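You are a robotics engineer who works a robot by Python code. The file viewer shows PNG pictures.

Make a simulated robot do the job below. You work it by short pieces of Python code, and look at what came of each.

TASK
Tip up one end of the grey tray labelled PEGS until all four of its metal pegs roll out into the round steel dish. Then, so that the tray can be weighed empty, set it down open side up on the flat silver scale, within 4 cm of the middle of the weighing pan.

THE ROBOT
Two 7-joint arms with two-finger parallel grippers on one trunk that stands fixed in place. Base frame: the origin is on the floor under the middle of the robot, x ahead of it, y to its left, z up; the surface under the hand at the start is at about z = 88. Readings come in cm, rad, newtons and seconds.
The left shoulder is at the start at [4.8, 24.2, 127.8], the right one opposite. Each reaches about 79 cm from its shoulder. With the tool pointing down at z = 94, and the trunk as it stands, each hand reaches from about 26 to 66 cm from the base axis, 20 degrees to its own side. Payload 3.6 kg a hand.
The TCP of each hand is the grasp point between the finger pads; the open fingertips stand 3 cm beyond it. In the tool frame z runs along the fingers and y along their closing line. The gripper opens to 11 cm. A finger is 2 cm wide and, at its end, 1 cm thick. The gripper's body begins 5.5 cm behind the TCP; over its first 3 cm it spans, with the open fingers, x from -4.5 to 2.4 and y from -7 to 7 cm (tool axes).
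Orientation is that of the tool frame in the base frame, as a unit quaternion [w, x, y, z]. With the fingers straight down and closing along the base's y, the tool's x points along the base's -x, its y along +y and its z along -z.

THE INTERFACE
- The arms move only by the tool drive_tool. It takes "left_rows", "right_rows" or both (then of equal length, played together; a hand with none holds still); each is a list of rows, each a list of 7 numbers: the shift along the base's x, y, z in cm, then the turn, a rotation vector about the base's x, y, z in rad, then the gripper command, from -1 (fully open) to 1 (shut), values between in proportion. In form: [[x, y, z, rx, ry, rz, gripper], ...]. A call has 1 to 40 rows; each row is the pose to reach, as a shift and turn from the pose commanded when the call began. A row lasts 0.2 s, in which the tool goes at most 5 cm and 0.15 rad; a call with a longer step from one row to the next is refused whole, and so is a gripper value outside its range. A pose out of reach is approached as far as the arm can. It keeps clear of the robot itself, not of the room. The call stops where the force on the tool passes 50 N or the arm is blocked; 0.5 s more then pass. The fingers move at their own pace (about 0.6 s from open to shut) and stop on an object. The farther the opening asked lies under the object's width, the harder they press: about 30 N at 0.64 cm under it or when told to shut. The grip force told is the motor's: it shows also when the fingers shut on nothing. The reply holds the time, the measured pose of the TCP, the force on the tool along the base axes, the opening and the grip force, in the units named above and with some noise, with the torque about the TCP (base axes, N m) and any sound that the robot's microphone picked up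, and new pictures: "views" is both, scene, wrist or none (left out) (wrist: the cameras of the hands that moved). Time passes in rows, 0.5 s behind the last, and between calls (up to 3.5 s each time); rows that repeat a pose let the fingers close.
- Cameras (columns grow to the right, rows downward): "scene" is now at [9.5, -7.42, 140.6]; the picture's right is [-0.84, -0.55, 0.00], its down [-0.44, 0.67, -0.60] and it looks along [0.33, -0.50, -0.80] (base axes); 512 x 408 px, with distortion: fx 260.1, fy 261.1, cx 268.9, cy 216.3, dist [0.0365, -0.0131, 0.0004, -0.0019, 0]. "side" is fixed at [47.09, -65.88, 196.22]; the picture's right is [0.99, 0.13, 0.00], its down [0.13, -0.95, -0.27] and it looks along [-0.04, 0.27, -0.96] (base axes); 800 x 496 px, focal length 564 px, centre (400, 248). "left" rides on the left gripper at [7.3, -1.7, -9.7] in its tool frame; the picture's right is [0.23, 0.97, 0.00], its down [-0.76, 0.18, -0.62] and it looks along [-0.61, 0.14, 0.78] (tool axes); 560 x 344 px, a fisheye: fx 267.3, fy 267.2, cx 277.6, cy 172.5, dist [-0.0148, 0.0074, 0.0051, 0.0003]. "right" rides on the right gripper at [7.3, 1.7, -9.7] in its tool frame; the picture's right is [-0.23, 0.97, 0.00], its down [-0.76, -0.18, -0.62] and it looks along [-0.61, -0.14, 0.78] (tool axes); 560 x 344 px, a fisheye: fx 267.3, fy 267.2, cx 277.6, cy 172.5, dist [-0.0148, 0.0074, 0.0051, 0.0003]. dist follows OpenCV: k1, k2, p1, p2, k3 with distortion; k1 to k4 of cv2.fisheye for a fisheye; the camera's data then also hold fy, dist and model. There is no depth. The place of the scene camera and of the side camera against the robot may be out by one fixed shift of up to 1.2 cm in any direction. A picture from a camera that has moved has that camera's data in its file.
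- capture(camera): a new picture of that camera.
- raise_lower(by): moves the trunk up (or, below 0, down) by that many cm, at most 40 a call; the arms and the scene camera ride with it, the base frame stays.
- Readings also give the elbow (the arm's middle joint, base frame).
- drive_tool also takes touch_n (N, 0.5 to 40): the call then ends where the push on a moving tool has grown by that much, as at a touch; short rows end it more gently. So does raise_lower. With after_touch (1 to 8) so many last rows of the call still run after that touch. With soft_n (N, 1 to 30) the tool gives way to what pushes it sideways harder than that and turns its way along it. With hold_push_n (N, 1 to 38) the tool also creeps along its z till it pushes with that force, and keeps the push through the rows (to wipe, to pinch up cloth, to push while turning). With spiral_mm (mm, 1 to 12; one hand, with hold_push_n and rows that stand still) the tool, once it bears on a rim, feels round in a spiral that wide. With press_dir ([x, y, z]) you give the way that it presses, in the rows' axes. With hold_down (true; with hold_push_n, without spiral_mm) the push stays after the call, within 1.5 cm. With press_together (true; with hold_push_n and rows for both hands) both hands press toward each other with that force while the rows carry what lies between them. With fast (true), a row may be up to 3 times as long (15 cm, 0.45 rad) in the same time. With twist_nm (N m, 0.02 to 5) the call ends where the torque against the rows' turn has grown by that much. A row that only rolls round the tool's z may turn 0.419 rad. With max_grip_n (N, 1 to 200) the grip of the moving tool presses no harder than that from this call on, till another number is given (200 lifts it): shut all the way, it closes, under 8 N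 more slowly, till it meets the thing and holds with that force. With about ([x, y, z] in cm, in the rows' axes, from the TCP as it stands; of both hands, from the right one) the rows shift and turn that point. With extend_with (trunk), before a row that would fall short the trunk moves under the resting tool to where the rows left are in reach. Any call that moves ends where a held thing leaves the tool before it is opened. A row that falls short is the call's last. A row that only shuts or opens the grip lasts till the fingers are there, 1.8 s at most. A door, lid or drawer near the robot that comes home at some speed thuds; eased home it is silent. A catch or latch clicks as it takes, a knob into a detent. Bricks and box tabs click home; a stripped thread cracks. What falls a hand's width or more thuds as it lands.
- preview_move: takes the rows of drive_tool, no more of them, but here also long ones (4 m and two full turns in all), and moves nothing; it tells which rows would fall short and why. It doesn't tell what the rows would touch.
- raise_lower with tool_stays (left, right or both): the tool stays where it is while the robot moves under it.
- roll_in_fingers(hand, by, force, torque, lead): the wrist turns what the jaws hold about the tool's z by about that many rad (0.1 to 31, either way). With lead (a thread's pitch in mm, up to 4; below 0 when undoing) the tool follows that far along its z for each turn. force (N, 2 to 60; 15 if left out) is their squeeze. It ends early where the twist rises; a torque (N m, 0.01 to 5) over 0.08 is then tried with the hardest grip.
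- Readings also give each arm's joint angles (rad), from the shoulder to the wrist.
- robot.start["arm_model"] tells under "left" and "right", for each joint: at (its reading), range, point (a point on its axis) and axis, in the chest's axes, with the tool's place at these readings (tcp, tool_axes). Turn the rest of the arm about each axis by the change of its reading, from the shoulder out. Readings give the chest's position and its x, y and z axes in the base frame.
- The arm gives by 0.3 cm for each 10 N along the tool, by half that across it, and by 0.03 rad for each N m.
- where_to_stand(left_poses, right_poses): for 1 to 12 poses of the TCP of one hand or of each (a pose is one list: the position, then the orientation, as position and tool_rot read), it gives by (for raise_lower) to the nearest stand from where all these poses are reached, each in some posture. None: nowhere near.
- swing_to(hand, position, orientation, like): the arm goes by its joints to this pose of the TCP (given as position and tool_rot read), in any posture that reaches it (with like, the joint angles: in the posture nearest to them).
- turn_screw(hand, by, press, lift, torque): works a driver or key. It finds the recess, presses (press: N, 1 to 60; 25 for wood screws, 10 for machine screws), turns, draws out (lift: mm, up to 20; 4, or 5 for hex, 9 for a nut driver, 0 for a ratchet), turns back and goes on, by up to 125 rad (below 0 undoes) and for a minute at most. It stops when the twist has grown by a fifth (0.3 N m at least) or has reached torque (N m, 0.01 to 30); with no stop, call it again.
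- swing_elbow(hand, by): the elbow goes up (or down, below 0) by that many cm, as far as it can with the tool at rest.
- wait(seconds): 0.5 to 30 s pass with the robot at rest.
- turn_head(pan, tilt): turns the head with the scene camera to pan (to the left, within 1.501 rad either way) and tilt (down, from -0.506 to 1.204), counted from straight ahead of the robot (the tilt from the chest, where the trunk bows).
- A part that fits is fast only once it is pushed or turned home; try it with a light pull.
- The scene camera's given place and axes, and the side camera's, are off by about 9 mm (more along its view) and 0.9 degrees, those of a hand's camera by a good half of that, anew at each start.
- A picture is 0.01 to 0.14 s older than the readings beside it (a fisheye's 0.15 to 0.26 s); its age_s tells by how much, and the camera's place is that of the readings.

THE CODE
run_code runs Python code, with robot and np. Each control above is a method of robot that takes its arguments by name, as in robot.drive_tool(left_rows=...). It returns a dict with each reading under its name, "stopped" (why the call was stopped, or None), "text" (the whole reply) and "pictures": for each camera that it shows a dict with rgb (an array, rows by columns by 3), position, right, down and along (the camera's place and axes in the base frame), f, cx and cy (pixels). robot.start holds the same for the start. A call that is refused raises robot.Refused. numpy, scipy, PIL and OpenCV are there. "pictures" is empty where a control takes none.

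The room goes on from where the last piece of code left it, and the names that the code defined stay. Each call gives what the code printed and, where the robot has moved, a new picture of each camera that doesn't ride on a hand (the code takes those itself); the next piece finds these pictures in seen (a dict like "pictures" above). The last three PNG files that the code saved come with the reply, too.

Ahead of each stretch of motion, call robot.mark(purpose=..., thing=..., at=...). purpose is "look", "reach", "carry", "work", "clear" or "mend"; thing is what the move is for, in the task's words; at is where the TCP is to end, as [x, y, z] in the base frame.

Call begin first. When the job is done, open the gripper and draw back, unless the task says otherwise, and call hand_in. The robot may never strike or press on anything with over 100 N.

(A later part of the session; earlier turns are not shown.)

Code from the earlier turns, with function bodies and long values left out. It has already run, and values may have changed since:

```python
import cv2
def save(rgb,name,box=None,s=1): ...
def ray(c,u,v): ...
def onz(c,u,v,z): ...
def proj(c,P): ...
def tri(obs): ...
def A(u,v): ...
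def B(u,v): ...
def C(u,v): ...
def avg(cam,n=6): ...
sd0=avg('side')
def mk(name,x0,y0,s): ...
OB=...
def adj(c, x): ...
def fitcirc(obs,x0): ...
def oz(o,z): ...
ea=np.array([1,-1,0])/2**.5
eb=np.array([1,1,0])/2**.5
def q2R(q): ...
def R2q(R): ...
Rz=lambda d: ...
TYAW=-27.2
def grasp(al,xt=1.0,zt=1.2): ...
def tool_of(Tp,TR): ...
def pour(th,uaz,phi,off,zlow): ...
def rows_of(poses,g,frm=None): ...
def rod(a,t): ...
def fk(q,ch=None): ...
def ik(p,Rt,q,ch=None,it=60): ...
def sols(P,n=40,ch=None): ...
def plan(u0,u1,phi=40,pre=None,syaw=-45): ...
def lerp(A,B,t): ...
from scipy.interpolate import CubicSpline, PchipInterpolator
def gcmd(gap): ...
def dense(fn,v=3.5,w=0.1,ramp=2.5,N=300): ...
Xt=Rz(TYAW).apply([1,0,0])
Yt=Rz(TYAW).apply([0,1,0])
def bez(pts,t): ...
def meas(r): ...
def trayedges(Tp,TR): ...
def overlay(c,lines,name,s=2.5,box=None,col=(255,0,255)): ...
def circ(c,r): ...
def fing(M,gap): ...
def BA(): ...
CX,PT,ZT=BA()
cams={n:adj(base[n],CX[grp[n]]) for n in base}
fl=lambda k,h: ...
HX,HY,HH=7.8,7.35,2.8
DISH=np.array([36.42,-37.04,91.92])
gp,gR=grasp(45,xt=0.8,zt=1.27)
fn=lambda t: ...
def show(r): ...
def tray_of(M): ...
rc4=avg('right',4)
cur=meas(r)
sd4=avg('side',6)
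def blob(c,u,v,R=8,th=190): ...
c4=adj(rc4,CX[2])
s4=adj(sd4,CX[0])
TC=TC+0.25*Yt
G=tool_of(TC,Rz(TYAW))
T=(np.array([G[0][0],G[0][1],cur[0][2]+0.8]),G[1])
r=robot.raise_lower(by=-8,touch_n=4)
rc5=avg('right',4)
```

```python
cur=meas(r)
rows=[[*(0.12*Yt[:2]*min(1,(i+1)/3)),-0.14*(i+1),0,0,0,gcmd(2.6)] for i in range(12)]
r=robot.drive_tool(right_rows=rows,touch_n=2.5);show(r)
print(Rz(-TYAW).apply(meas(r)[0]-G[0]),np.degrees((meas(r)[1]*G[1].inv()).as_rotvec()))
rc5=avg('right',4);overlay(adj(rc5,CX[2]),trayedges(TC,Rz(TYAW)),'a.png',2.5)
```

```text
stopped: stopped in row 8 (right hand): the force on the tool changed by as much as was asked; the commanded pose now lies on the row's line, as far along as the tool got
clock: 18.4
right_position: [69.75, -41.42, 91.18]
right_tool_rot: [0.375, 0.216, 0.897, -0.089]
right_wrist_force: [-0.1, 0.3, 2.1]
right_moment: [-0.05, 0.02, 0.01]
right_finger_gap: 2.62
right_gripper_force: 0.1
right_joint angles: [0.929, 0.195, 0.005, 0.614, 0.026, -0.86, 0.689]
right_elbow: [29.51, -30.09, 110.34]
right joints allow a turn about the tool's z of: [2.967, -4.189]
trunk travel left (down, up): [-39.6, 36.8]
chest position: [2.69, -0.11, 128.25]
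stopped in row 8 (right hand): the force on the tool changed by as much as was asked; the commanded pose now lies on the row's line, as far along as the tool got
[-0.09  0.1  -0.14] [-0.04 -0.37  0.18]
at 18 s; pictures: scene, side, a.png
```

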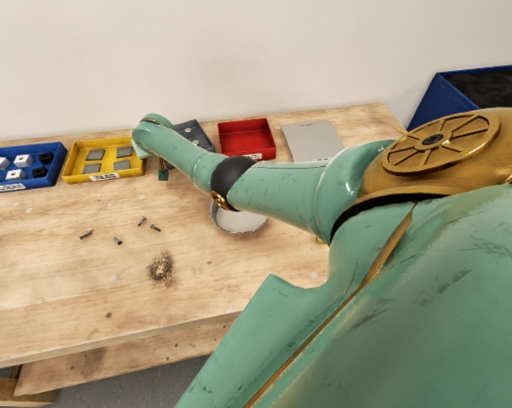

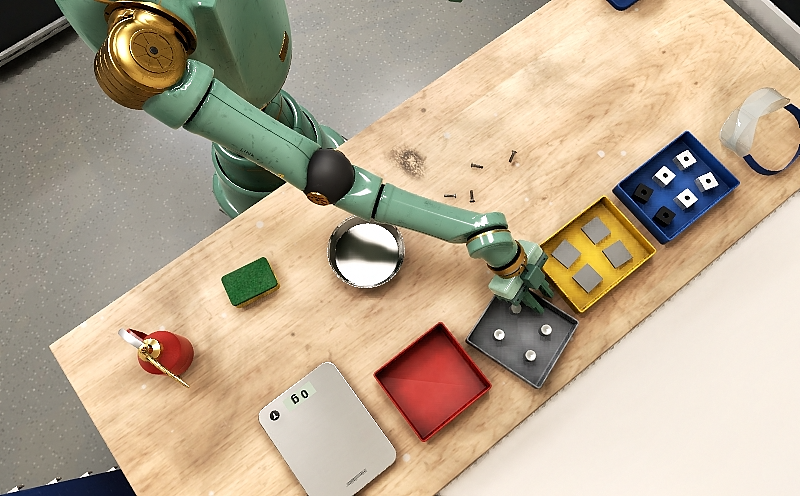

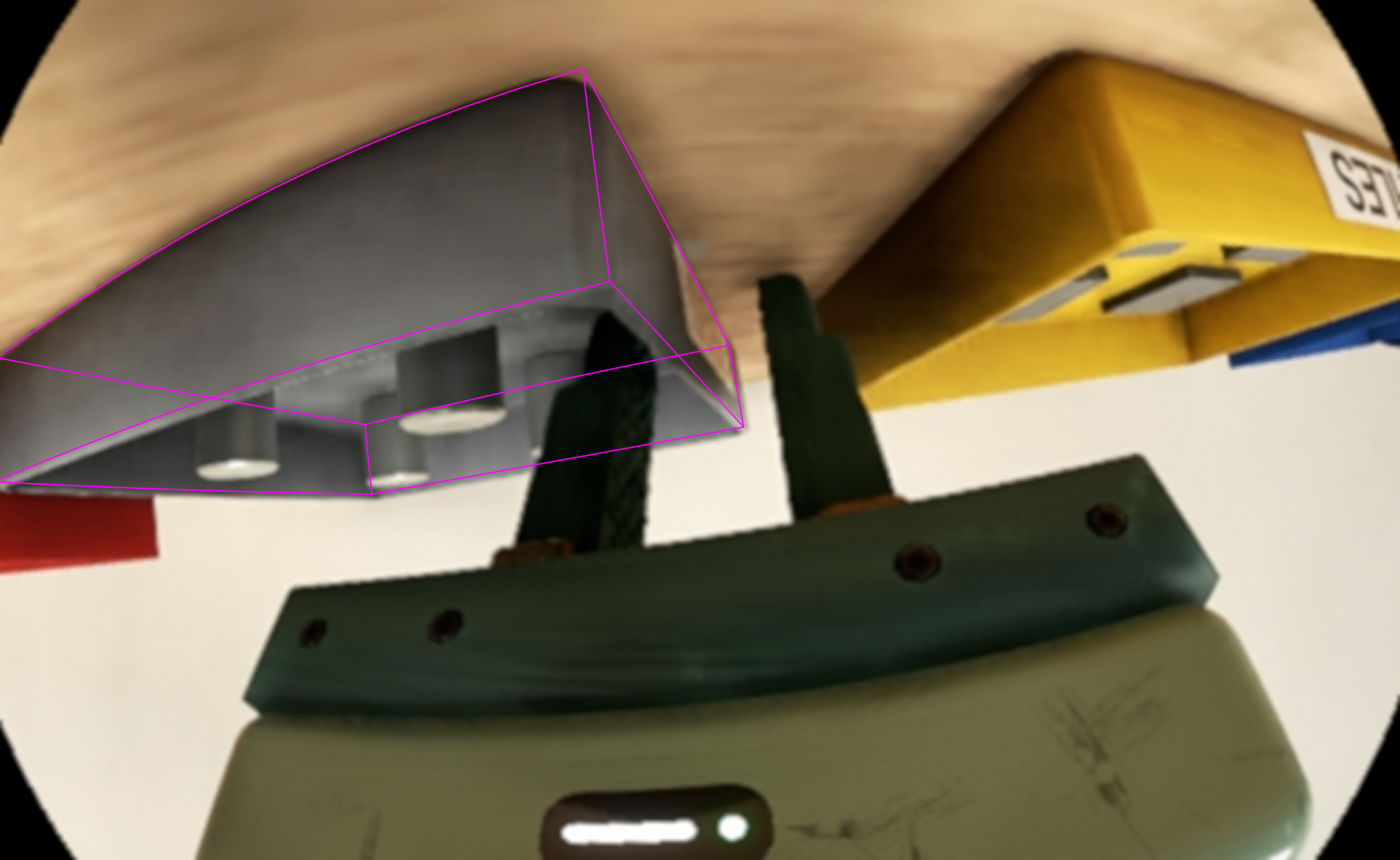

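```python
r=robot.drive_tool(right_rows=[[0,0,0.05,0,0,0,gcmd(2.6)]]+[[0,0,0.05,0,0,0,1]]*3);show(r)
M0=meas(r)
rc6=avg('right',4);overlay(adj(rc6,CX[2]),trayedges(TC,Rz(TYAW)),'a.png',2.5)
r=robot.drive_tool(right_rows=[[0,0,z,0,0,0,1] for z in (.15,.35,.6,.8,.8,.8,.8,.8)]);show(r)
rc7=avg('right',4);overlay(adj(rc7,CX[2]),trayedges(TC,Rz(TYAW)),'b.png',2.5)
```

```text
stopped: None
clock: 20.3
right_position: [69.63, -41.38, 91.29]
right_tool_rot: [0.373, 0.215, 0.898, -0.09]
right_wrist_force: [-0.3, -1.2, 0.1]
right_mean force: [-0.11, -0.04, 0.12]
right_moment: [0.0, 0.03, 0.04]
right_finger_gap: 0.25
right_gripper_force: 29.8
right_joint angles: [0.918, 0.197, 0.01, 0.637, 0.033, -0.874, 0.688]
right_elbow: [29.58, -30.32, 110.15]
right joints allow a turn about the tool's z of: [2.967, -4.189]
trunk travel left (down, up): [-39.6, 36.8]
chest position: [2.73, -0.13, 128.25]
stopped: None
clock: 22.0
right_position: [69.7, -41.43, 92.14]
right_tool_rot: [0.37, 0.216, 0.899, -0.087]
right_wrist_force: [0.2, 0.3, -1.1]
right_mean force: [-0.17, 0.08, -1.97]
right_moment: [0.13, -0.03, -0.03]
right_finger_gap: 0.25
right_gripper_force: 29.4
right_joint angles: [0.918, 0.194, 0.024, 0.674, 0.056, -0.923, 0.679]
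right_elbow: [29.58, -30.32, 110.15]
right joints allow a turn about the tool's z of: [2.967, -4.189]
trunk travel left (down, up): [-39.6, 36.8]
chest position: [2.74, -0.14, 128.25]
at 22 s; pictures: scene, side, a.png, b.png
```

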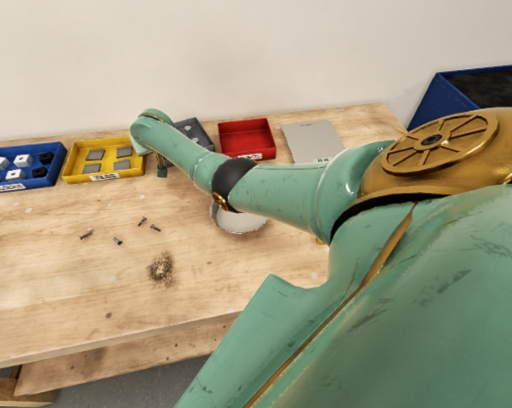

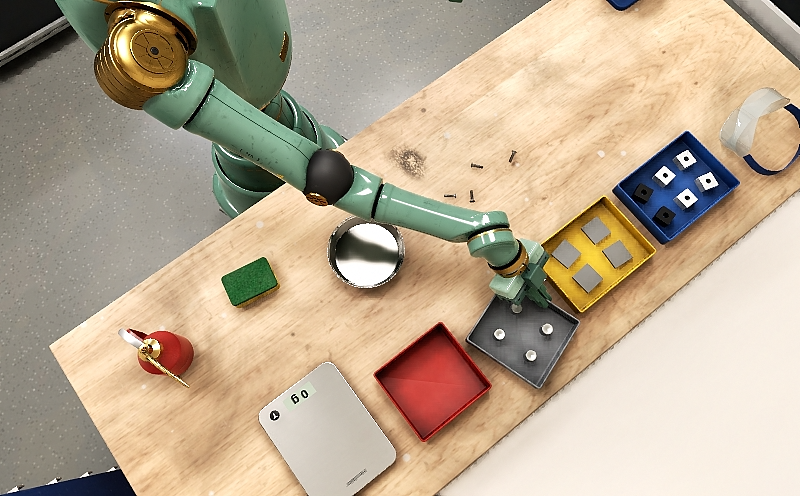

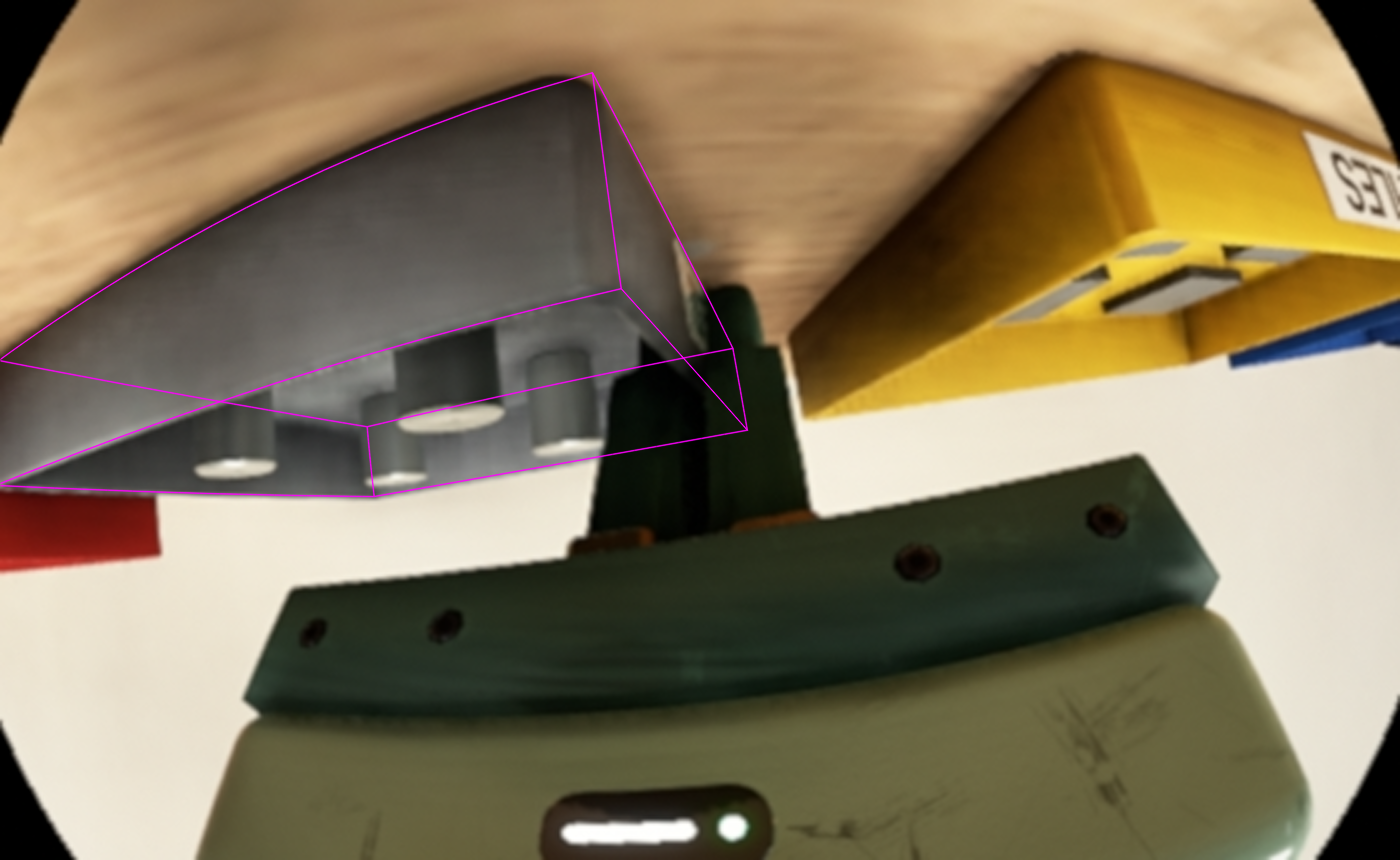

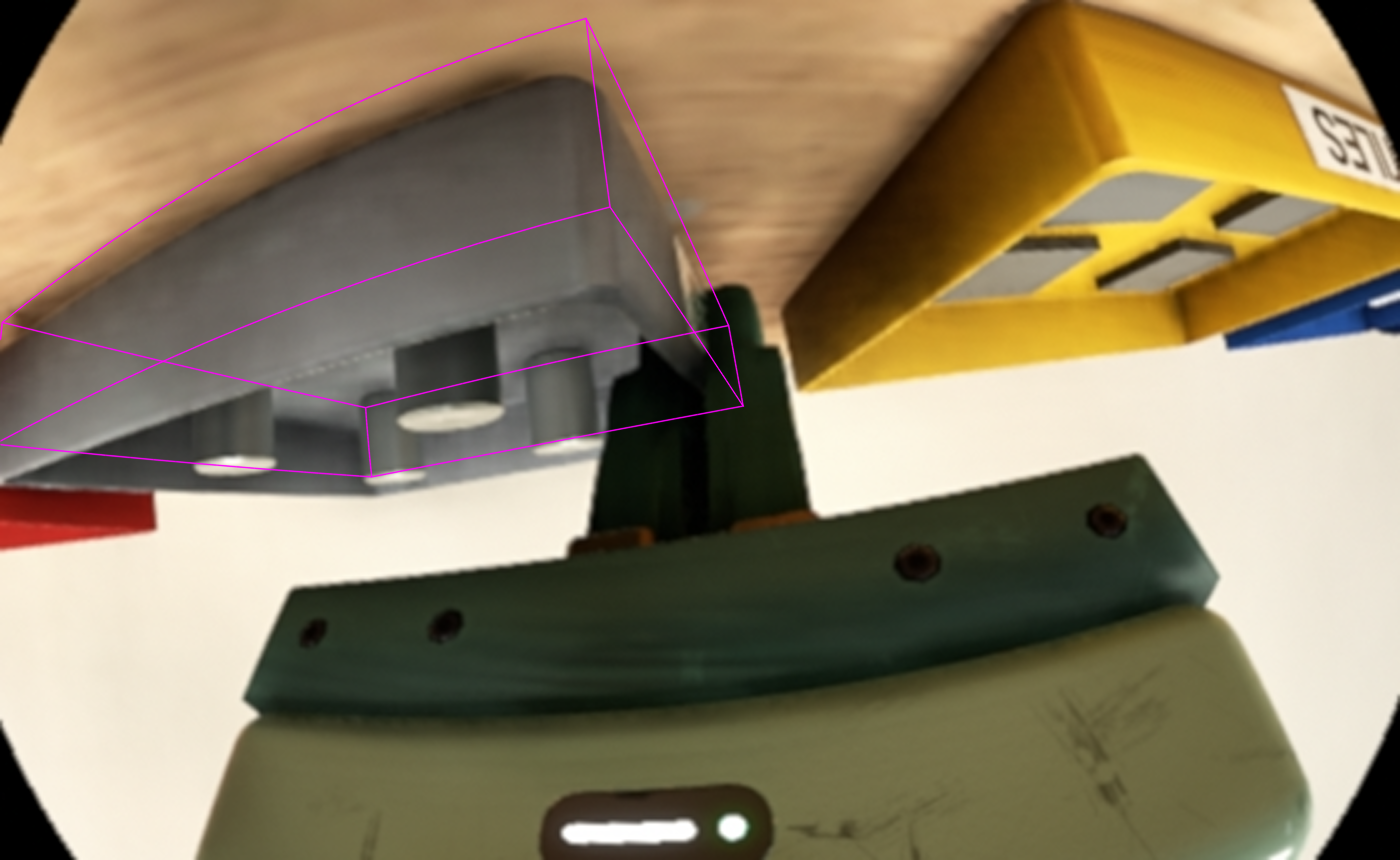

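```python
r=robot.wait(seconds=2);show(r)
rc8=avg('right',4)
def gray(c): return cv2.cvtColor(c['rgb'].astype(np.uint8),cv2.COLOR_RGB2GRAY)
FP=np.array([[235,466],[450,416],[565,446],[395,478],[575,80],[400,350],[495,325]],np.float32)/2.5
def track(a,b,pts=FP,R=9,Sr=12):
    A=cv2.Laplacian(cv2.GaussianBlur(np.log(gray(a)+5.).astype(np.float32),(0,0),1.2),-1);B=cv2.Laplacian(cv2.GaussianBlur(np.log(gray(b)+5.).astype(np.float32),(0,0),1.2),-1)
    out=[]
    for u,v in np.round(pts).astype(int):
        m=cv2.matchTemplate(B[v-R-Sr:v+R+Sr+1,u-2*R-Sr:u+2*R+Sr+1],A[v-R:v+R+1,u-2*R:u+2*R+1],cv2.TM_CCOEFF_NORMED)
        m=cv2.resize(m,None,fx=9,fy=9,interpolation=cv2.INTER_CUBIC);j,i=np.unravel_index(m.argmax(),m.shape)
        out.append([(i-4)/9-Sr,(j-4)/9-Sr,m.max()])
    return np.array(out)
print(track(rc6,rc7).T);print(track(rc7,rc8).T)
overlay(adj(rc8,CX[2]),[],'b.png',2.5)
```

```text
stopped: None
clock: 24.0
right_position: [69.7, -41.43, 92.14]
right_tool_rot: [0.37, 0.216, 0.899, -0.087]
right_wrist_force: [-0.2, 0.5, -1.8]
right_mean force: [0.17, 0.04, -1.92]
right_moment: [0.14, -0.02, 0.0]
right_finger_gap: 0.27
right_gripper_force: 29.7
right_joint angles: [0.918, 0.194, 0.024, 0.674, 0.056, -0.923, 0.679]
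right_elbow: [29.58, -30.32, 110.15]
trunk travel left (down, up): [-39.6, 36.8]
chest position: [2.75, -0.14, 128.25]
[[-0.33 -0.33  0.   -0.44  0.56  0.22  0.11]
 [-1.22 -0.56 -0.44 -0.78 -0.44 -0.56 -0.44]
 [ 1.    1.    1.    0.99  1.    0.97  0.98]]
[[-0.11 -0.11  0.11 -0.11  0.22  0.    0.  ]
 [-0.22 -0.22 -0.22 -0.22  0.   -0.22 -0.22]
 [ 1.    1.    1.    1.    0.98  0.98  0.99]]
at 24 s; pictures: scene, side, b.png
```

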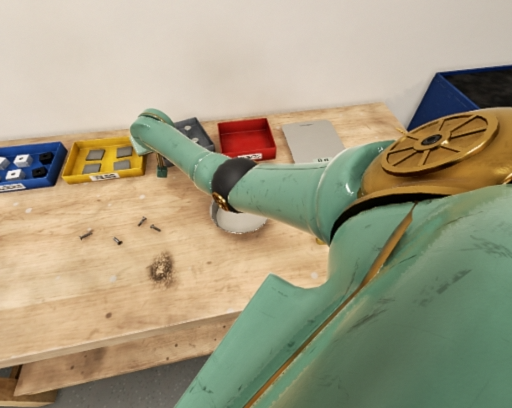

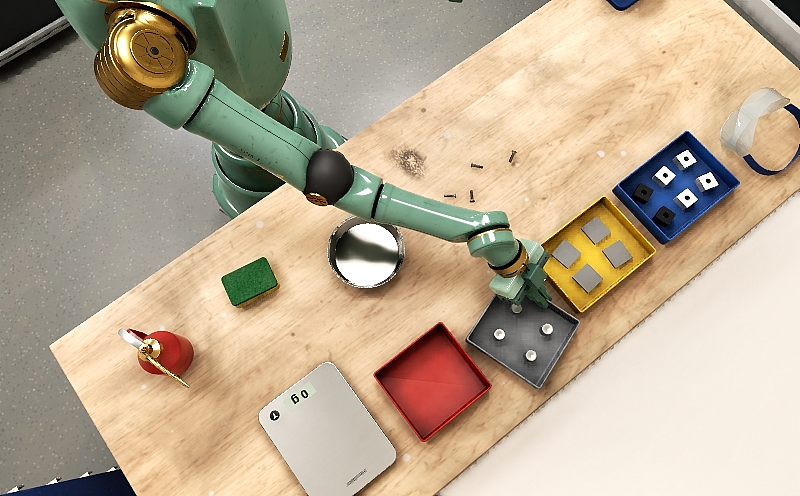

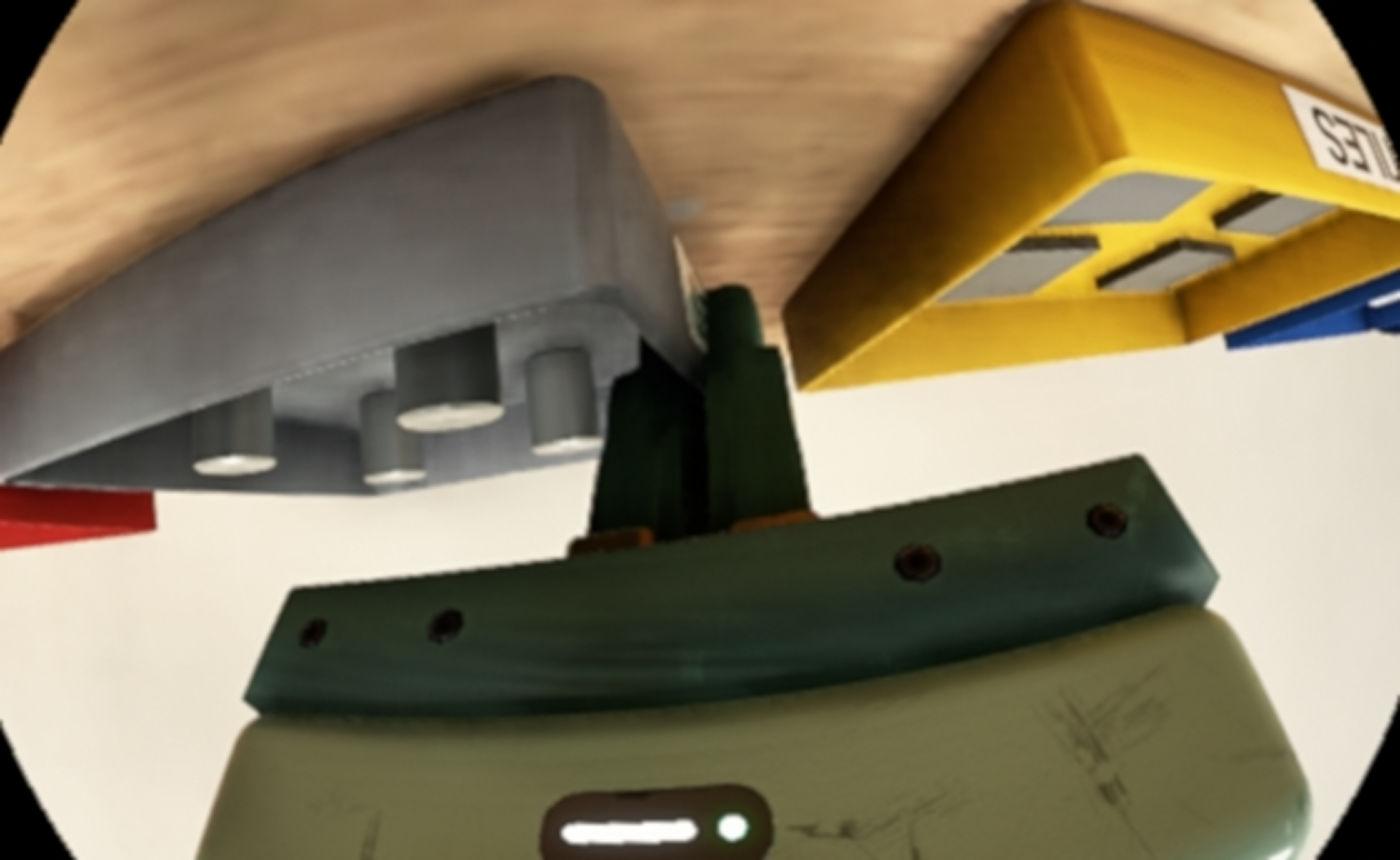

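```python
cur=meas(r)
gp,gR=grasp(45,xt=0.7,zt=1.2);gp[1]=7.17
print(tray_of(cur)[0],tray_of(cur)[1].as_euler('zyx',degrees=True))
SC=np.array([0.35,-0.4,0])+76*ea-26.4*eb+[0,0,89.65]
def plan2(u0,u1,phi,off0=2,syaw=-45):
    P=[(cur[0]-10*Xt+[0,0,1],cur[1])]
    P+=[tool_of(*pour(th,np.interp(th,[20,110],[u0,u1]),phi,np.interp(th,[0,45,90],[off0,off0,-3]),np.interp(th,[0,45,90],[93,92.6,92.6]))) for th in (0,20,40,60,80,100,120,135,145,120,100,60)]
    P+=[tool_of(SC+[0,0,6],Rz(syaw)),tool_of(SC,Rz(syaw))]
    return P
for phi in (40,50,60):
    for u0,u1 in [(-75,-110),(-90,-110),(-100,-110),(-110,-110),(-120,-120),(-130,-120),(-130,-130)]:
        print(phi,u0,u1,robot.preview_move(right_rows=rows_of(plan2(u0,u1,phi),1))['text'][:170])
```

```text
[ 67.71 -48.45  88.79] [-26.94   0.18   0.31]
40 -75 -110 every row is in reach
40 -90 -110 right hand would fall short: row 4, 5, 6, 7, 8, 9, 10 (row 4: the arm would meet the robot's body; short by 2.6 cm and 0.175 rad; another posture of the arm reaches the l
40 -100 -110 right hand would fall short: row 4, 5, 6, 7, 8, 9, 10 (row 4: the arm would meet the robot's body; short by 1.5 cm and 0.105 rad; another posture of the arm reaches the l
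40 -110 -110 right hand would fall short: row 5, 6, 7, 8, 9, 10, 11, 12, 13, 14 (row 5: the arm would meet the robot's body; short by 3.7 cm and 0.332 rad; another posture of the arm 
40 -120 -120 right hand would fall short: row 5, 6, 7, 8, 9, 10, 11, 12, 13 (row 5: the arm would meet the robot's body; short by 1.2 cm and 0.105 rad; another posture of the arm reac
40 -130 -120 right hand would fall short: row 6, 7, 8, 9, 10, 11, 12, 13 (row 6: the arm would meet the robot's body; short by 2.6 cm and 0.297 rad; another posture of the arm reaches
40 -130 -130 right hand would fall short: row 6, 7, 8 (row 6: joint 2, 6 at its end (1 is at the shoulder); short by 0.6 cm and 0.052 rad; another posture of the arm reaches the last 
50 -75 -110 right hand would fall short: row 3, 4, 5, 6, 7, 8, 9, 10, 11, 12, 13, 14 (row 3: the arm would meet the robot's body; short by 4.7 cm and 0.279 rad; another posture of th
50 -90 -110 every row is in reach
50 -100 -110 every row is in reach
50 -110 -110 every row is in reach
50 -120 -120 every row is in reach
50 -130 -120 every row is in reach
50 -130 -130 every row is in reach
60 -75 -110 right hand would fall short: row 2, 3, 4, 5, 6, 7, 8, 9, 10, 11, 12, 13, 14 (row 2: joint 4 at its end (1 is at the shoulder); short by 0.9 cm and 0.0 rad; another postur
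60 -90 -110 right hand would fall short: row 3, 4, 5, 6, 7, 8, 9, 10, 11, 12, 13, 14 (row 3: joint 4 at its end (1 is at the shoulder); short by 2.0 cm and 0.122 rad; another posture
60 -100 -110 right hand would fall short: row 4, 5, 6, 7, 8, 13 (row 4: joint 4 at its end (1 is at the shoulder); short by 3.8 cm and 0.244 rad; another posture of the arm reaches th
60 -110 -110 right hand would fall short: row 4, 5, 6, 7, 8, 9, 10, 13 (row 4: joint 4 at its end (1 is at the shoulder); short by 0.8 cm and 0.052 rad; another posture of the arm rea
60 -120 -120 right hand would fall short: row 5, 6, 7, 8, 9, 13 (row 5: joint 4 at its end (1 is at the shoulder); short by 2.8 cm and 0.227 rad; another posture of the arm reaches th
60 -130 -120 right hand would fall short: row 5, 6, 7, 8, 13 (row 5: joint 4 at its end (1 is at the shoulder); short by 1.6 cm and 0.122 rad; another posture of the arm reaches the l
60 -130 -130 right hand would fall short: row 5, 6, 7, 8, 9, 10, 13, 14 (row 5: joint 4 at its end (1 is at the shoulder); short by 1.2 cm and 0.087 rad; another posture of the arm re
at 24 s; pictures: scene, side
```

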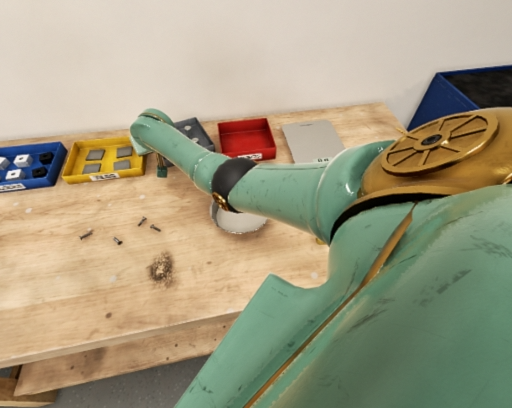

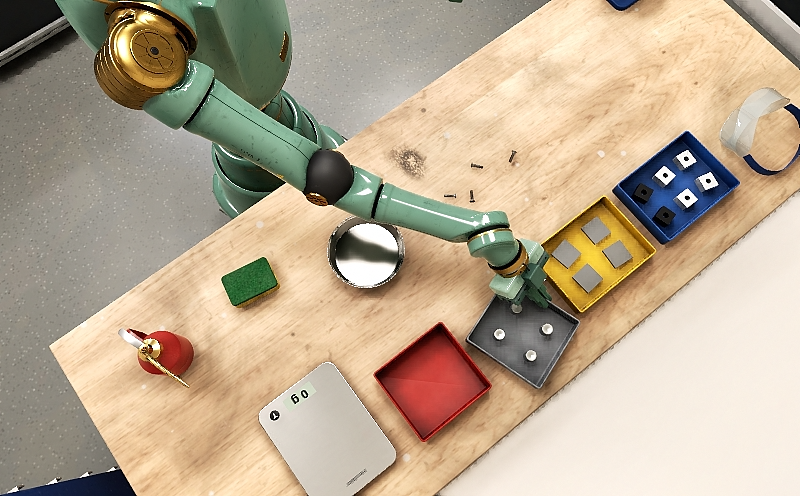

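```python
for phi in (44,47,50,53):
    for u0,u1 in [(-105,-110),(-115,-115),(-125,-120)]:
        print(phi,u0,u1,robot.preview_move(right_rows=rows_of(plan2(u0,u1,phi),1))['text'][:150])
U=-115;PHI=49
P0=tool_of(*pour(0,U,PHI,1.5,93.3))
A1=(cur[0]-14*ea+[0,0,3.0],cur[1])
c0=cur
P,ts=dense(lambda t:(bez([c0[0],c0[0]-3*ea+[0,0,1.6],A1[0]],t),c0[1]),v=1.5,ramp=4)
rows=rows_of(P,1);pv=robot.preview_move(right_rows=rows);print(len(rows),pv['text'])
if 'every row' in pv['text']:
    robot.mark(purpose='carry',thing='grey tray labelled PEGS',at=P0[0].tolist())
    r=robot.drive_tool(right_rows=rows);show(r);cur=meas(r)
    rc9=avg('right',4);print(track(rc8,rc9).T);overlay(adj(rc9,CX[2]),trayedges(*tray_of(cur)),'b.png',2.5)
```

```text
44 -105 -110 right hand would fall short: row 4, 5, 6, 7, 8, 9 (row 4: the arm would meet the robot's body; short by 0.9 cm and 0.052 rad; another posture of the a
44 -115 -115 right hand would fall short: row 5, 6, 7, 8, 9, 10, 11, 12, 13, 14 (row 5: the arm would meet the robot's body; short by 2.4 cm and 0.209 rad; another
44 -125 -120 right hand would fall short: row 5, 6, 7, 8, 9, 10, 11, 12, 13 (row 5: the arm would meet the robot's body; short by 0.4 cm and 0.035 rad; another pos
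47 -105 -110 every row is in reach
47 -115 -115 right hand would fall short: row 5, 6, 7, 8, 9 (row 5: the arm would meet the robot's body; short by 2.1 cm and 0.175 rad; another posture of the arm 
47 -125 -120 every row is in reach
50 -105 -110 every row is in reach
50 -115 -115 every row is in reach
50 -125 -120 every row is in reach
53 -105 -110 every row is in reach
53 -115 -115 every row is in reach
53 -125 -120 every row is in reach
13 every row is in reach
stopped: None
clock: 27.0
right_position: [59.77, -31.4, 95.2]
right_tool_rot: [0.369, 0.216, 0.9, -0.086]
right_wrist_force: [0.1, -0.8, -1.8]
right_moment: [0.16, -0.07, 0.0]
right_finger_gap: 0.27
right_gripper_force: 29.7
right_joint angles: [0.494, -0.051, 0.096, 1.539, 0.049, -1.44, 0.782]
right_elbow: [19.98, -22.88, 100.89]
right joints allow a turn about the tool's z of: [0.698, -5.061]
trunk travel left (down, up): [-39.6, 36.8]
chest position: [2.74, -0.13, 128.25]
[[ 0.56  0.44  0.11  0.44 -0.44  0.44  0.22]
 [-0.22  0.   -0.22 -0.22 -0.22  0.    0.  ]
 [ 0.99  0.99  1.    1.    0.95  0.99  0.99]]
at 27 s; pictures: scene, side, b.png
```

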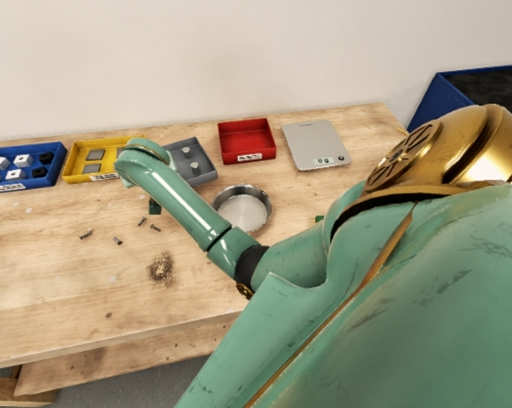

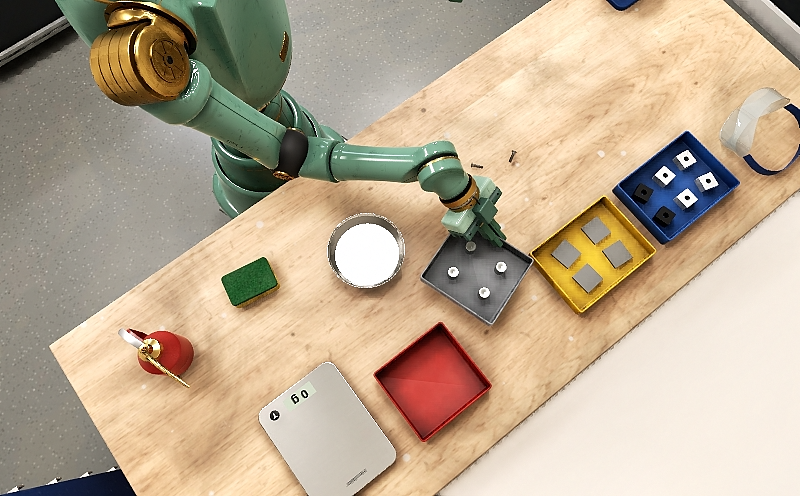

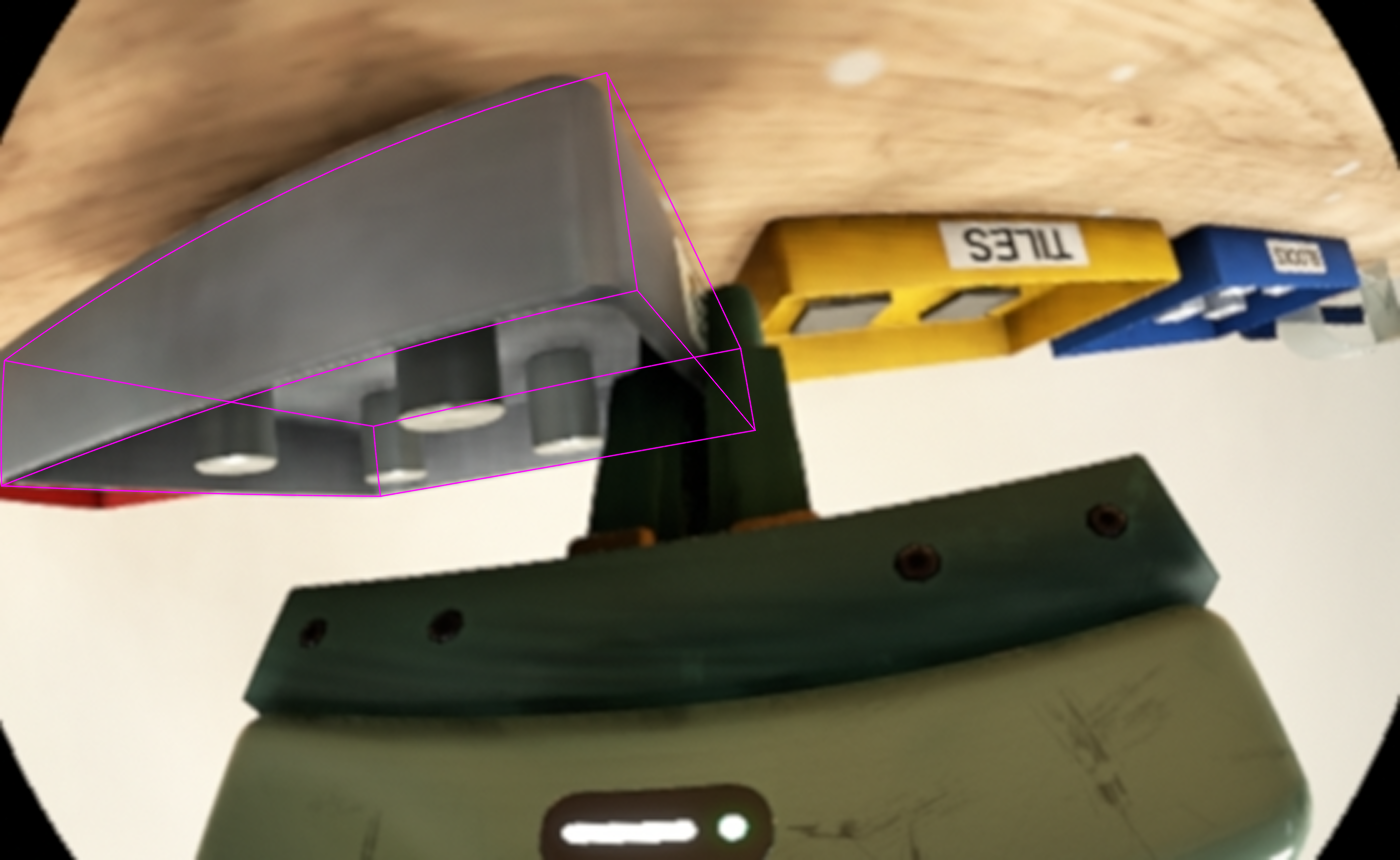

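```python
CH=(np.array(r['chest position']),np.array(r['chest axes']).T)
qn=np.array(r['right_joint angles'])
def pp(th,u0,u1,phi):
    return tool_of(*pour(th,np.interp(th,[20,110],[u0,u1]),phi,float(PchipInterpolator([0,35,90,150],[1.5,1.5,-2.8,-2.8])(th)),np.interp(th,[0,45,90],[93.3,92.7,92.6])))
def carry(c0,P0):
    def fn(t):
        p,R=lerp(c0,P0,t);p=p.copy();p[2]=c0[0][2]+(P0[0][2]-c0[0][2])*np.sin(min(1,t/.25)*np.pi/2);return p,R
    return fn
for u0,u1,phi in [(-105,-110,51),(-115,-115,52)]:
    print(u0,u1,phi);q=qn.copy()
    f=carry(cur,pp(0,u0,u1,phi))
    for t in np.linspace(0,1,15): q,e=ik(*f(t),q)
    for th in range(0,146,5):
        q,e=ik(*pp(th,u0,u1,phi),q)
        if th%10==0: print(th,q,round(e,3),fk(q)[2][3],fk(q)[2][5])
    Q=[f(t) for t in (.25,.5,.75)]+[pp(th,u0,u1,phi) for th in range(0,146,5)]
    print(robot.preview_move(right_rows=rows_of(Q,1))['text'])
```

```text
-105 -110 51
0 [ 0.08 -0.35 -0.19  2.01 -0.41 -1.86  1.4 ] 0.0 [  7.74 -13.02  99.04] [ 34.48 -11.62 110.06]
10 [ 0.12 -0.35 -0.14  2.15 -0.18 -2.    1.41] 0.0 [  8.99 -13.15  99.15] [ 33.75 -14.34 114.11]
20 [ 0.18 -0.35 -0.05  2.27  0.09 -2.17  1.47] 0.0 [ 10.71 -13.38  99.37] [ 32.84 -17.72 117.52]
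30 [ 0.26 -0.35  0.08  2.35  0.39 -2.37  1.57] 0.0 [ 12.95 -13.74  99.79] [ 31.93 -21.63 120.19]
40 [ 0.35 -0.35  0.25  2.41  0.75 -2.6   1.74] 0.0 [ 15.43 -14.2  100.47] [ 30.85 -25.85 122.03]
50 [ 0.46 -0.35  0.45  2.44  1.23 -2.81  2.04] 0.13 [ 18.21 -14.71 101.52] [ 29.68 -30.1  123.2 ]
60 [ 0.32  0.06  0.37  2.44  1.68 -2.77  2.48] 0.0 [ 14.73 -27.21  98.59] [ 28.65 -33.53 123.18]
70 [ 0.31  0.05  0.54  2.42  1.8  -2.68  2.44] 0.0 [ 14.42 -27.35  98.5 ] [ 27.49 -37.19 122.39]
80 [ 0.31  0.03  0.7   2.36  1.92 -2.59  2.38] 0.0 [ 13.99 -27.17  98.34] [ 26.22 -40.91 120.7 ]
90 [ 0.3   0.03  0.86  2.28  2.05 -2.52  2.32] 0.0 [ 13.41 -27.27  98.18] [ 24.8  -44.86 118.15]
100 [ 0.29  0.04  0.99  2.17  2.18 -2.46  2.27] 0.0 [ 12.77 -28.01  98.08] [ 23.32 -48.73 115.34]
110 [ 0.28  0.05  1.1   2.04  2.29 -2.41  2.22] 0.0 [ 12.22 -28.55  98.01] [ 21.95 -52.05 111.84]
120 [ 0.27  0.07  1.18  1.88  2.41 -2.38  2.18] 0.0 [ 11.69 -29.23  97.99] [ 20.92 -54.88 107.75]
130 [ 0.26  0.09  1.23  1.7   2.51 -2.36  2.14] 0.0 [ 11.27 -29.94  98.02] [ 20.15 -57.   103.2 ]
140 [ 0.25  0.12  1.26  1.51  2.62 -2.35  2.1 ] 0.0 [ 10.94 -30.74  98.11] [ 19.67 -58.34  98.33]
every row is in reach
-115 -115 52
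0 [ 0.21 -0.35 -0.13  1.87 -0.41 -1.97  1.58] 0.0 [ 11.49 -13.17  99.62] [ 38.45 -11.62 110.06]
10 [ 0.23 -0.35 -0.1   2.02 -0.21 -2.06  1.58] 0.0 [ 12.13 -13.26  99.75] [ 37.26 -14.17 114.08]
20 [ 0.27 -0.35 -0.03  2.16  0.   -2.17  1.61] 0.0 [ 13.07 -13.45  99.94] [ 35.79 -17.33 117.47]
30 [ 0.31 -0.35  0.07  2.27  0.26 -2.3   1.66] 0.0 [ 14.32 -13.73 100.23] [ 34.06 -21.03 120.11]
40 [ 0.37 -0.35  0.22  2.36  0.55 -2.46  1.75] 0.0 [ 15.86 -14.13 100.66] [ 32.19 -25.04 121.93]
50 [ 0.43 -0.35  0.39  2.42  0.89 -2.64  1.9 ] 0.0 [ 17.56 -14.56 101.26] [ 30.43 -28.82 122.92]
60 [ 0.39 -0.17  0.44  2.45  1.42 -2.81  2.33] 0.0 [ 16.9  -20.36  99.53] [ 28.76 -32.4  123.04]
70 [ 0.39 -0.13  0.59  2.45  1.65 -2.78  2.39] 0.0 [ 16.55 -21.91  99.22] [ 27.12 -35.92 122.25]
80 [ 0.37 -0.11  0.76  2.42  1.81 -2.68  2.36] 0.0 [ 15.85 -22.9   98.88] [ 25.43 -39.54 120.55]
90 [ 0.36 -0.09  0.92  2.34  1.96 -2.58  2.31] 0.0 [ 14.99 -23.77  98.54] [ 23.63 -43.39 118.  ]
100 [ 0.33 -0.06  1.06  2.24  2.11 -2.5   2.27] 0.0 [ 14.07 -25.06  98.24] [ 21.86 -47.19 115.19]
110 [ 0.32 -0.03  1.17  2.11  2.25 -2.44  2.23] 0.0 [ 13.29 -25.96  98.04] [ 20.32 -50.5  111.7 ]
120 [ 0.3  -0.01  1.26  1.96  2.36 -2.4   2.19] 0.0 [ 12.63 -26.7   97.91] [ 19.06 -53.2  107.62]
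130 [ 0.29  0.01  1.32  1.79  2.47 -2.38  2.15] 0.0 [ 12.08 -27.4   97.84] [ 18.11 -55.23 103.09]
140 [ 0.28  0.03  1.37  1.61  2.57 -2.36  2.11] 0.0 [ 11.61 -28.17  97.81] [ 17.52 -56.51  98.24]
every row is in reach
at 27 s; pictures: scene, side
```

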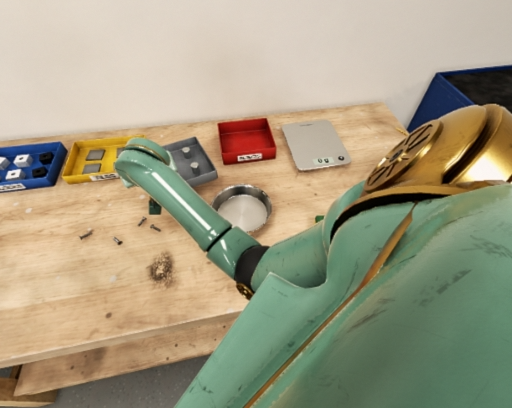

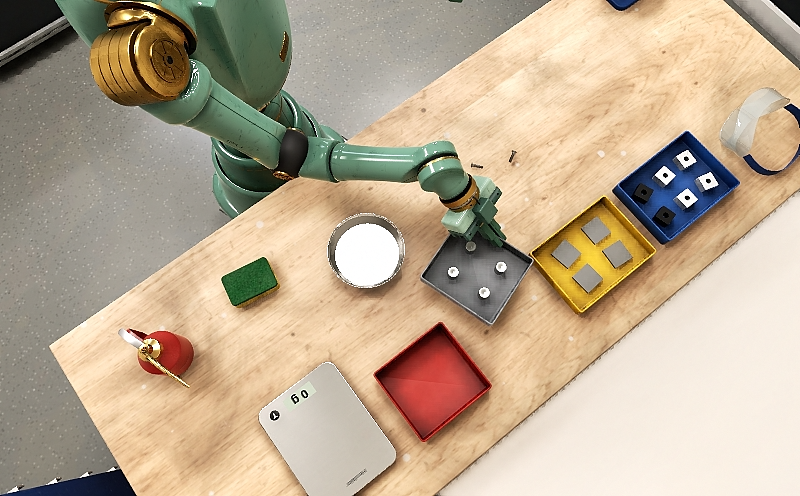

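```python
OUT=Rz(-22).apply([1,0,0])
def ppT(th):
    Tp,TR=pour(th,np.interp(th,[20,110],[-103,-110]),np.interp(th,[0,70,105],[51,51,46]),float(PchipInterpolator([0,35,90,150],[1.5,1.5,-2.8,-2.8])(th)),np.interp(th,[0,45,90],[93.3,92.7,92.6]))
    return Tp+OUT*np.interp(th,[70,100],[1,0]),TR
pp=lambda th:tool_of(*ppT(th))
f=carry(cur,pp(0))
P,ts=dense(f,v=1.8,w=0.06,ramp=4)
Q=[f(t) for t in (.25,.5,.75)]+[pp(th) for th in range(0,146,5)]
pv=robot.preview_move(right_rows=rows_of(Q,1));print(len(P),pv['text'])
def clear(Tp,TR):
    L=TR.inv().apply(circ(DISH,7.4)-Tp);d=np.maximum(np.abs(L-[0,0,HH/2])-[HX,HY,HH/2],0);return round(float(np.linalg.norm(d,axis=1).min()),1)
print([clear(*tray_of(p)) for p in P]);print([clear(*ppT(th)) for th in range(0,146,5)])
if 'every row' in pv['text'] and min(clear(*tray_of(p)) for p in P)>1:
    robot.mark(purpose='carry',thing='grey tray labelled PEGS',at=pp(0)[0].tolist())
    r=robot.drive_tool(right_rows=rows_of(P,1));show(r);cur=meas(r)
    rc10=avg('right',4);print(track(rc8,rc10).T);overlay(adj(rc10,CX[2]),trayedges(*tray_of(cur)),'b.png',2.5)
    print(robot.preview_move(right_rows=rows_of([pp(th) for th in range(5,146,5)],1))['text'])
```

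```text
14 every row is in reach
[4.0, 3.0, 1.7, 1.3, 1.4, 1.4, 1.3, 1.3, 1.3, 1.4, 1.4, 1.4, 1.4, 1.4]
[1.4, 1.8, 2.2, 2.6, 2.9, 3.3, 3.6, 3.8, 4.0, 4.0, 4.1, 4.0, 3.8, 3.5, 3.1, 2.7, 2.3, 2.0, 1.9, 2.1, 2.2, 2.4, 2.6, 2.8, 3.0, 3.3, 3.5, 3.7, 4.0, 4.1]
stopped: None
clock: 30.6
right_position: [42.62, -22.71, 96.66]
right_tool_rot: [0.347, 0.407, 0.828, -0.17]
right_wrist_force: [-0.7, -0.1, -1.4]
right_moment: [0.07, -0.12, -0.01]
right_finger_gap: 0.27
right_gripper_force: 29.6
right_joint angles: [0.155, -0.072, -0.361, 2.028, -0.038, -2.185, 1.731]
right_elbow: [9.84, -20.91, 97.42]
right joints allow a turn about the tool's z of: [0.0, -5.76]
trunk travel left (down, up): [-39.6, 36.8]
chest position: [2.72, -0.14, 128.23]
[[ 4.    2.33  0.44  3.56  0.22 11.22  1.33]
 [-0.22  0.33 -0.22 -0.33 -0.22 -2.67  0.11]
 [ 0.94  0.92  0.93  0.96  0.94  0.64  0.9 ]]
every row is in reach
at 31 s; pictures: scene, side, b.png
```

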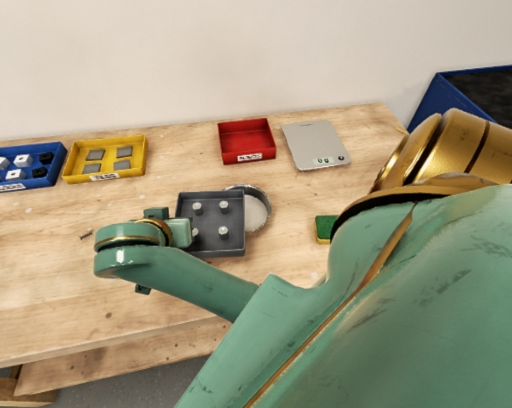

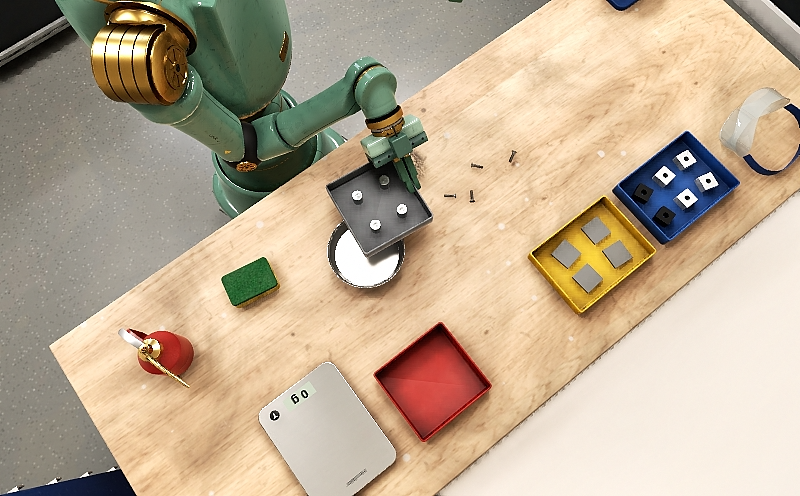

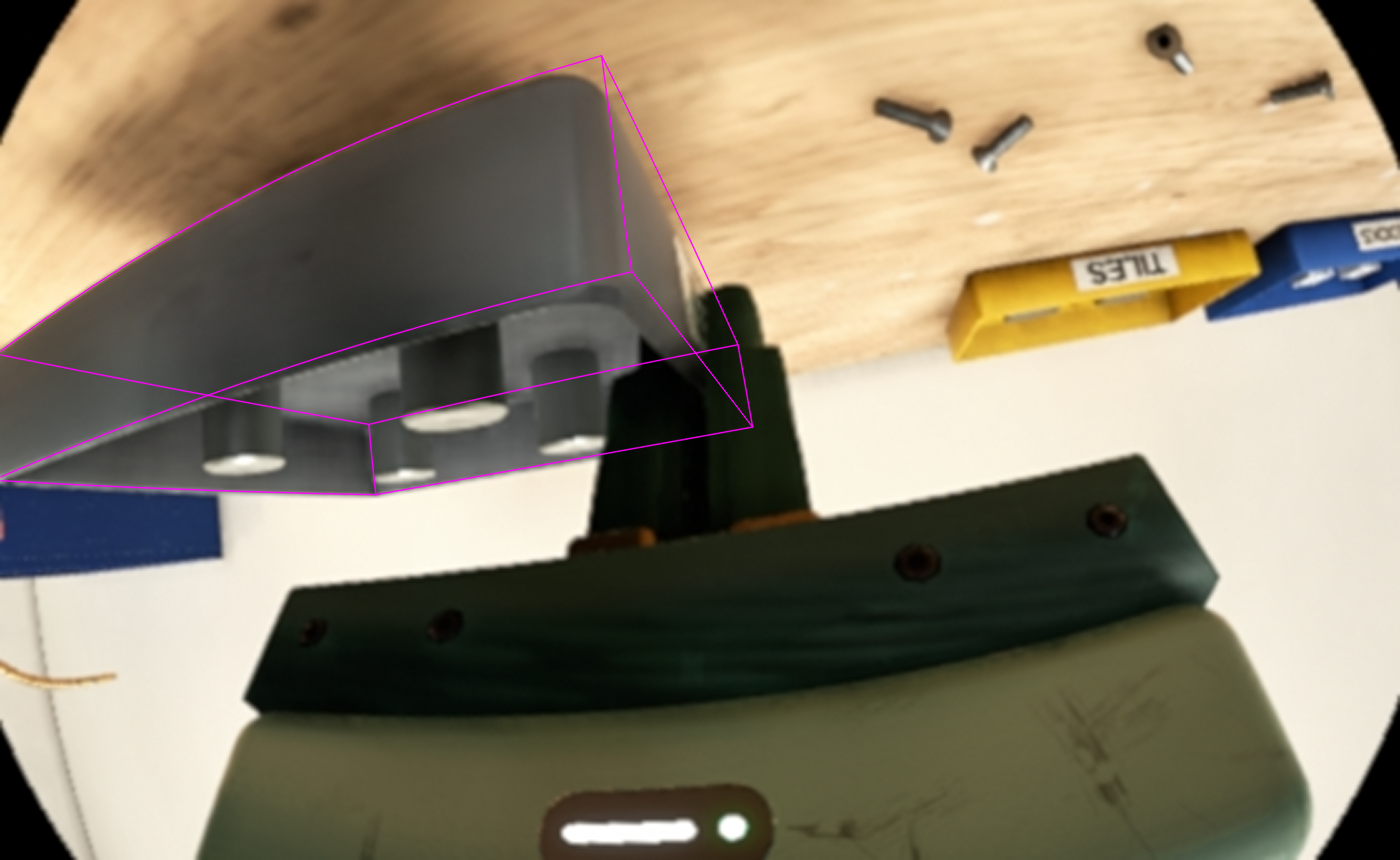

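```python
cur=pp(0) if not r['stopped'] and np.linalg.norm(meas(r)[0]-pp(0)[0])<.3 else meas(r)
print(meas(r)[0]-pp(0)[0],np.degrees((meas(r)[1]*pp(0)[1].inv()).as_rotvec()))
def tilt(a,b,w=0.045,ramp=3):
    global r,cur
    P,ts=dense(lambda t:pp(a+(b-a)*t),v=1.8,w=w,ramp=ramp)
    rows=rows_of(P,1);pv=robot.preview_move(right_rows=rows);print(len(rows),pv['text'])
    if 'every row' in pv['text']:
        r=robot.drive_tool(right_rows=rows);show(r);cur=P[-1] if not r['stopped'] else meas(r)
        print(meas(r)[0]-P[-1][0],np.degrees((meas(r)[1]*P[-1][1].inv()).as_rotvec()))
def views():
    E=trayedges(*tray_of(meas(r)))
    overlay(adj(avg('right',3),CX[2]),E,'a.png',2)
    overlay(adj(avg('scene',3),CX[1]),E,'b.png',5,(140,120,330,290))
    overlay(adj(avg('side',3),CX[0]),[],'c.png',5,(280,160,460,330))
robot.mark(purpose='work',thing='grey tray labelled PEGS',at=pp(125)[0].tolist())
tilt(0,50);views()
```

```text
[-0.15 -0.04  0.04] [-0.32 -0.32 -0.33]
22 every row is in reach
stopped: None
clock: 36.5
right_position: [41.82, -28.57, 107.91]
right_tool_rot: [0.231, 0.541, 0.779, 0.217]
right_wrist_force: [0.1, -0.3, -1.6]
right_moment: [0.06, -0.07, -0.01]
right_finger_gap: 0.25
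right_gripper_force: 29.1
right_joint angles: [0.281, 0.442, 0.051, 2.41, 1.47, -2.429, 2.515]
right_elbow: [13.67, -37.6, 101.32]
right joints allow a turn about the tool's z of: [0.524, -5.585]
trunk travel left (down, up): [-39.6, 36.8]
chest position: [2.72, -0.15, 128.28]
[-0.04 -0.15 -0.  ] [-0.77  0.23 -0.22]
at 36 s; pictures: scene, side, a.png, b.png, c.png
```

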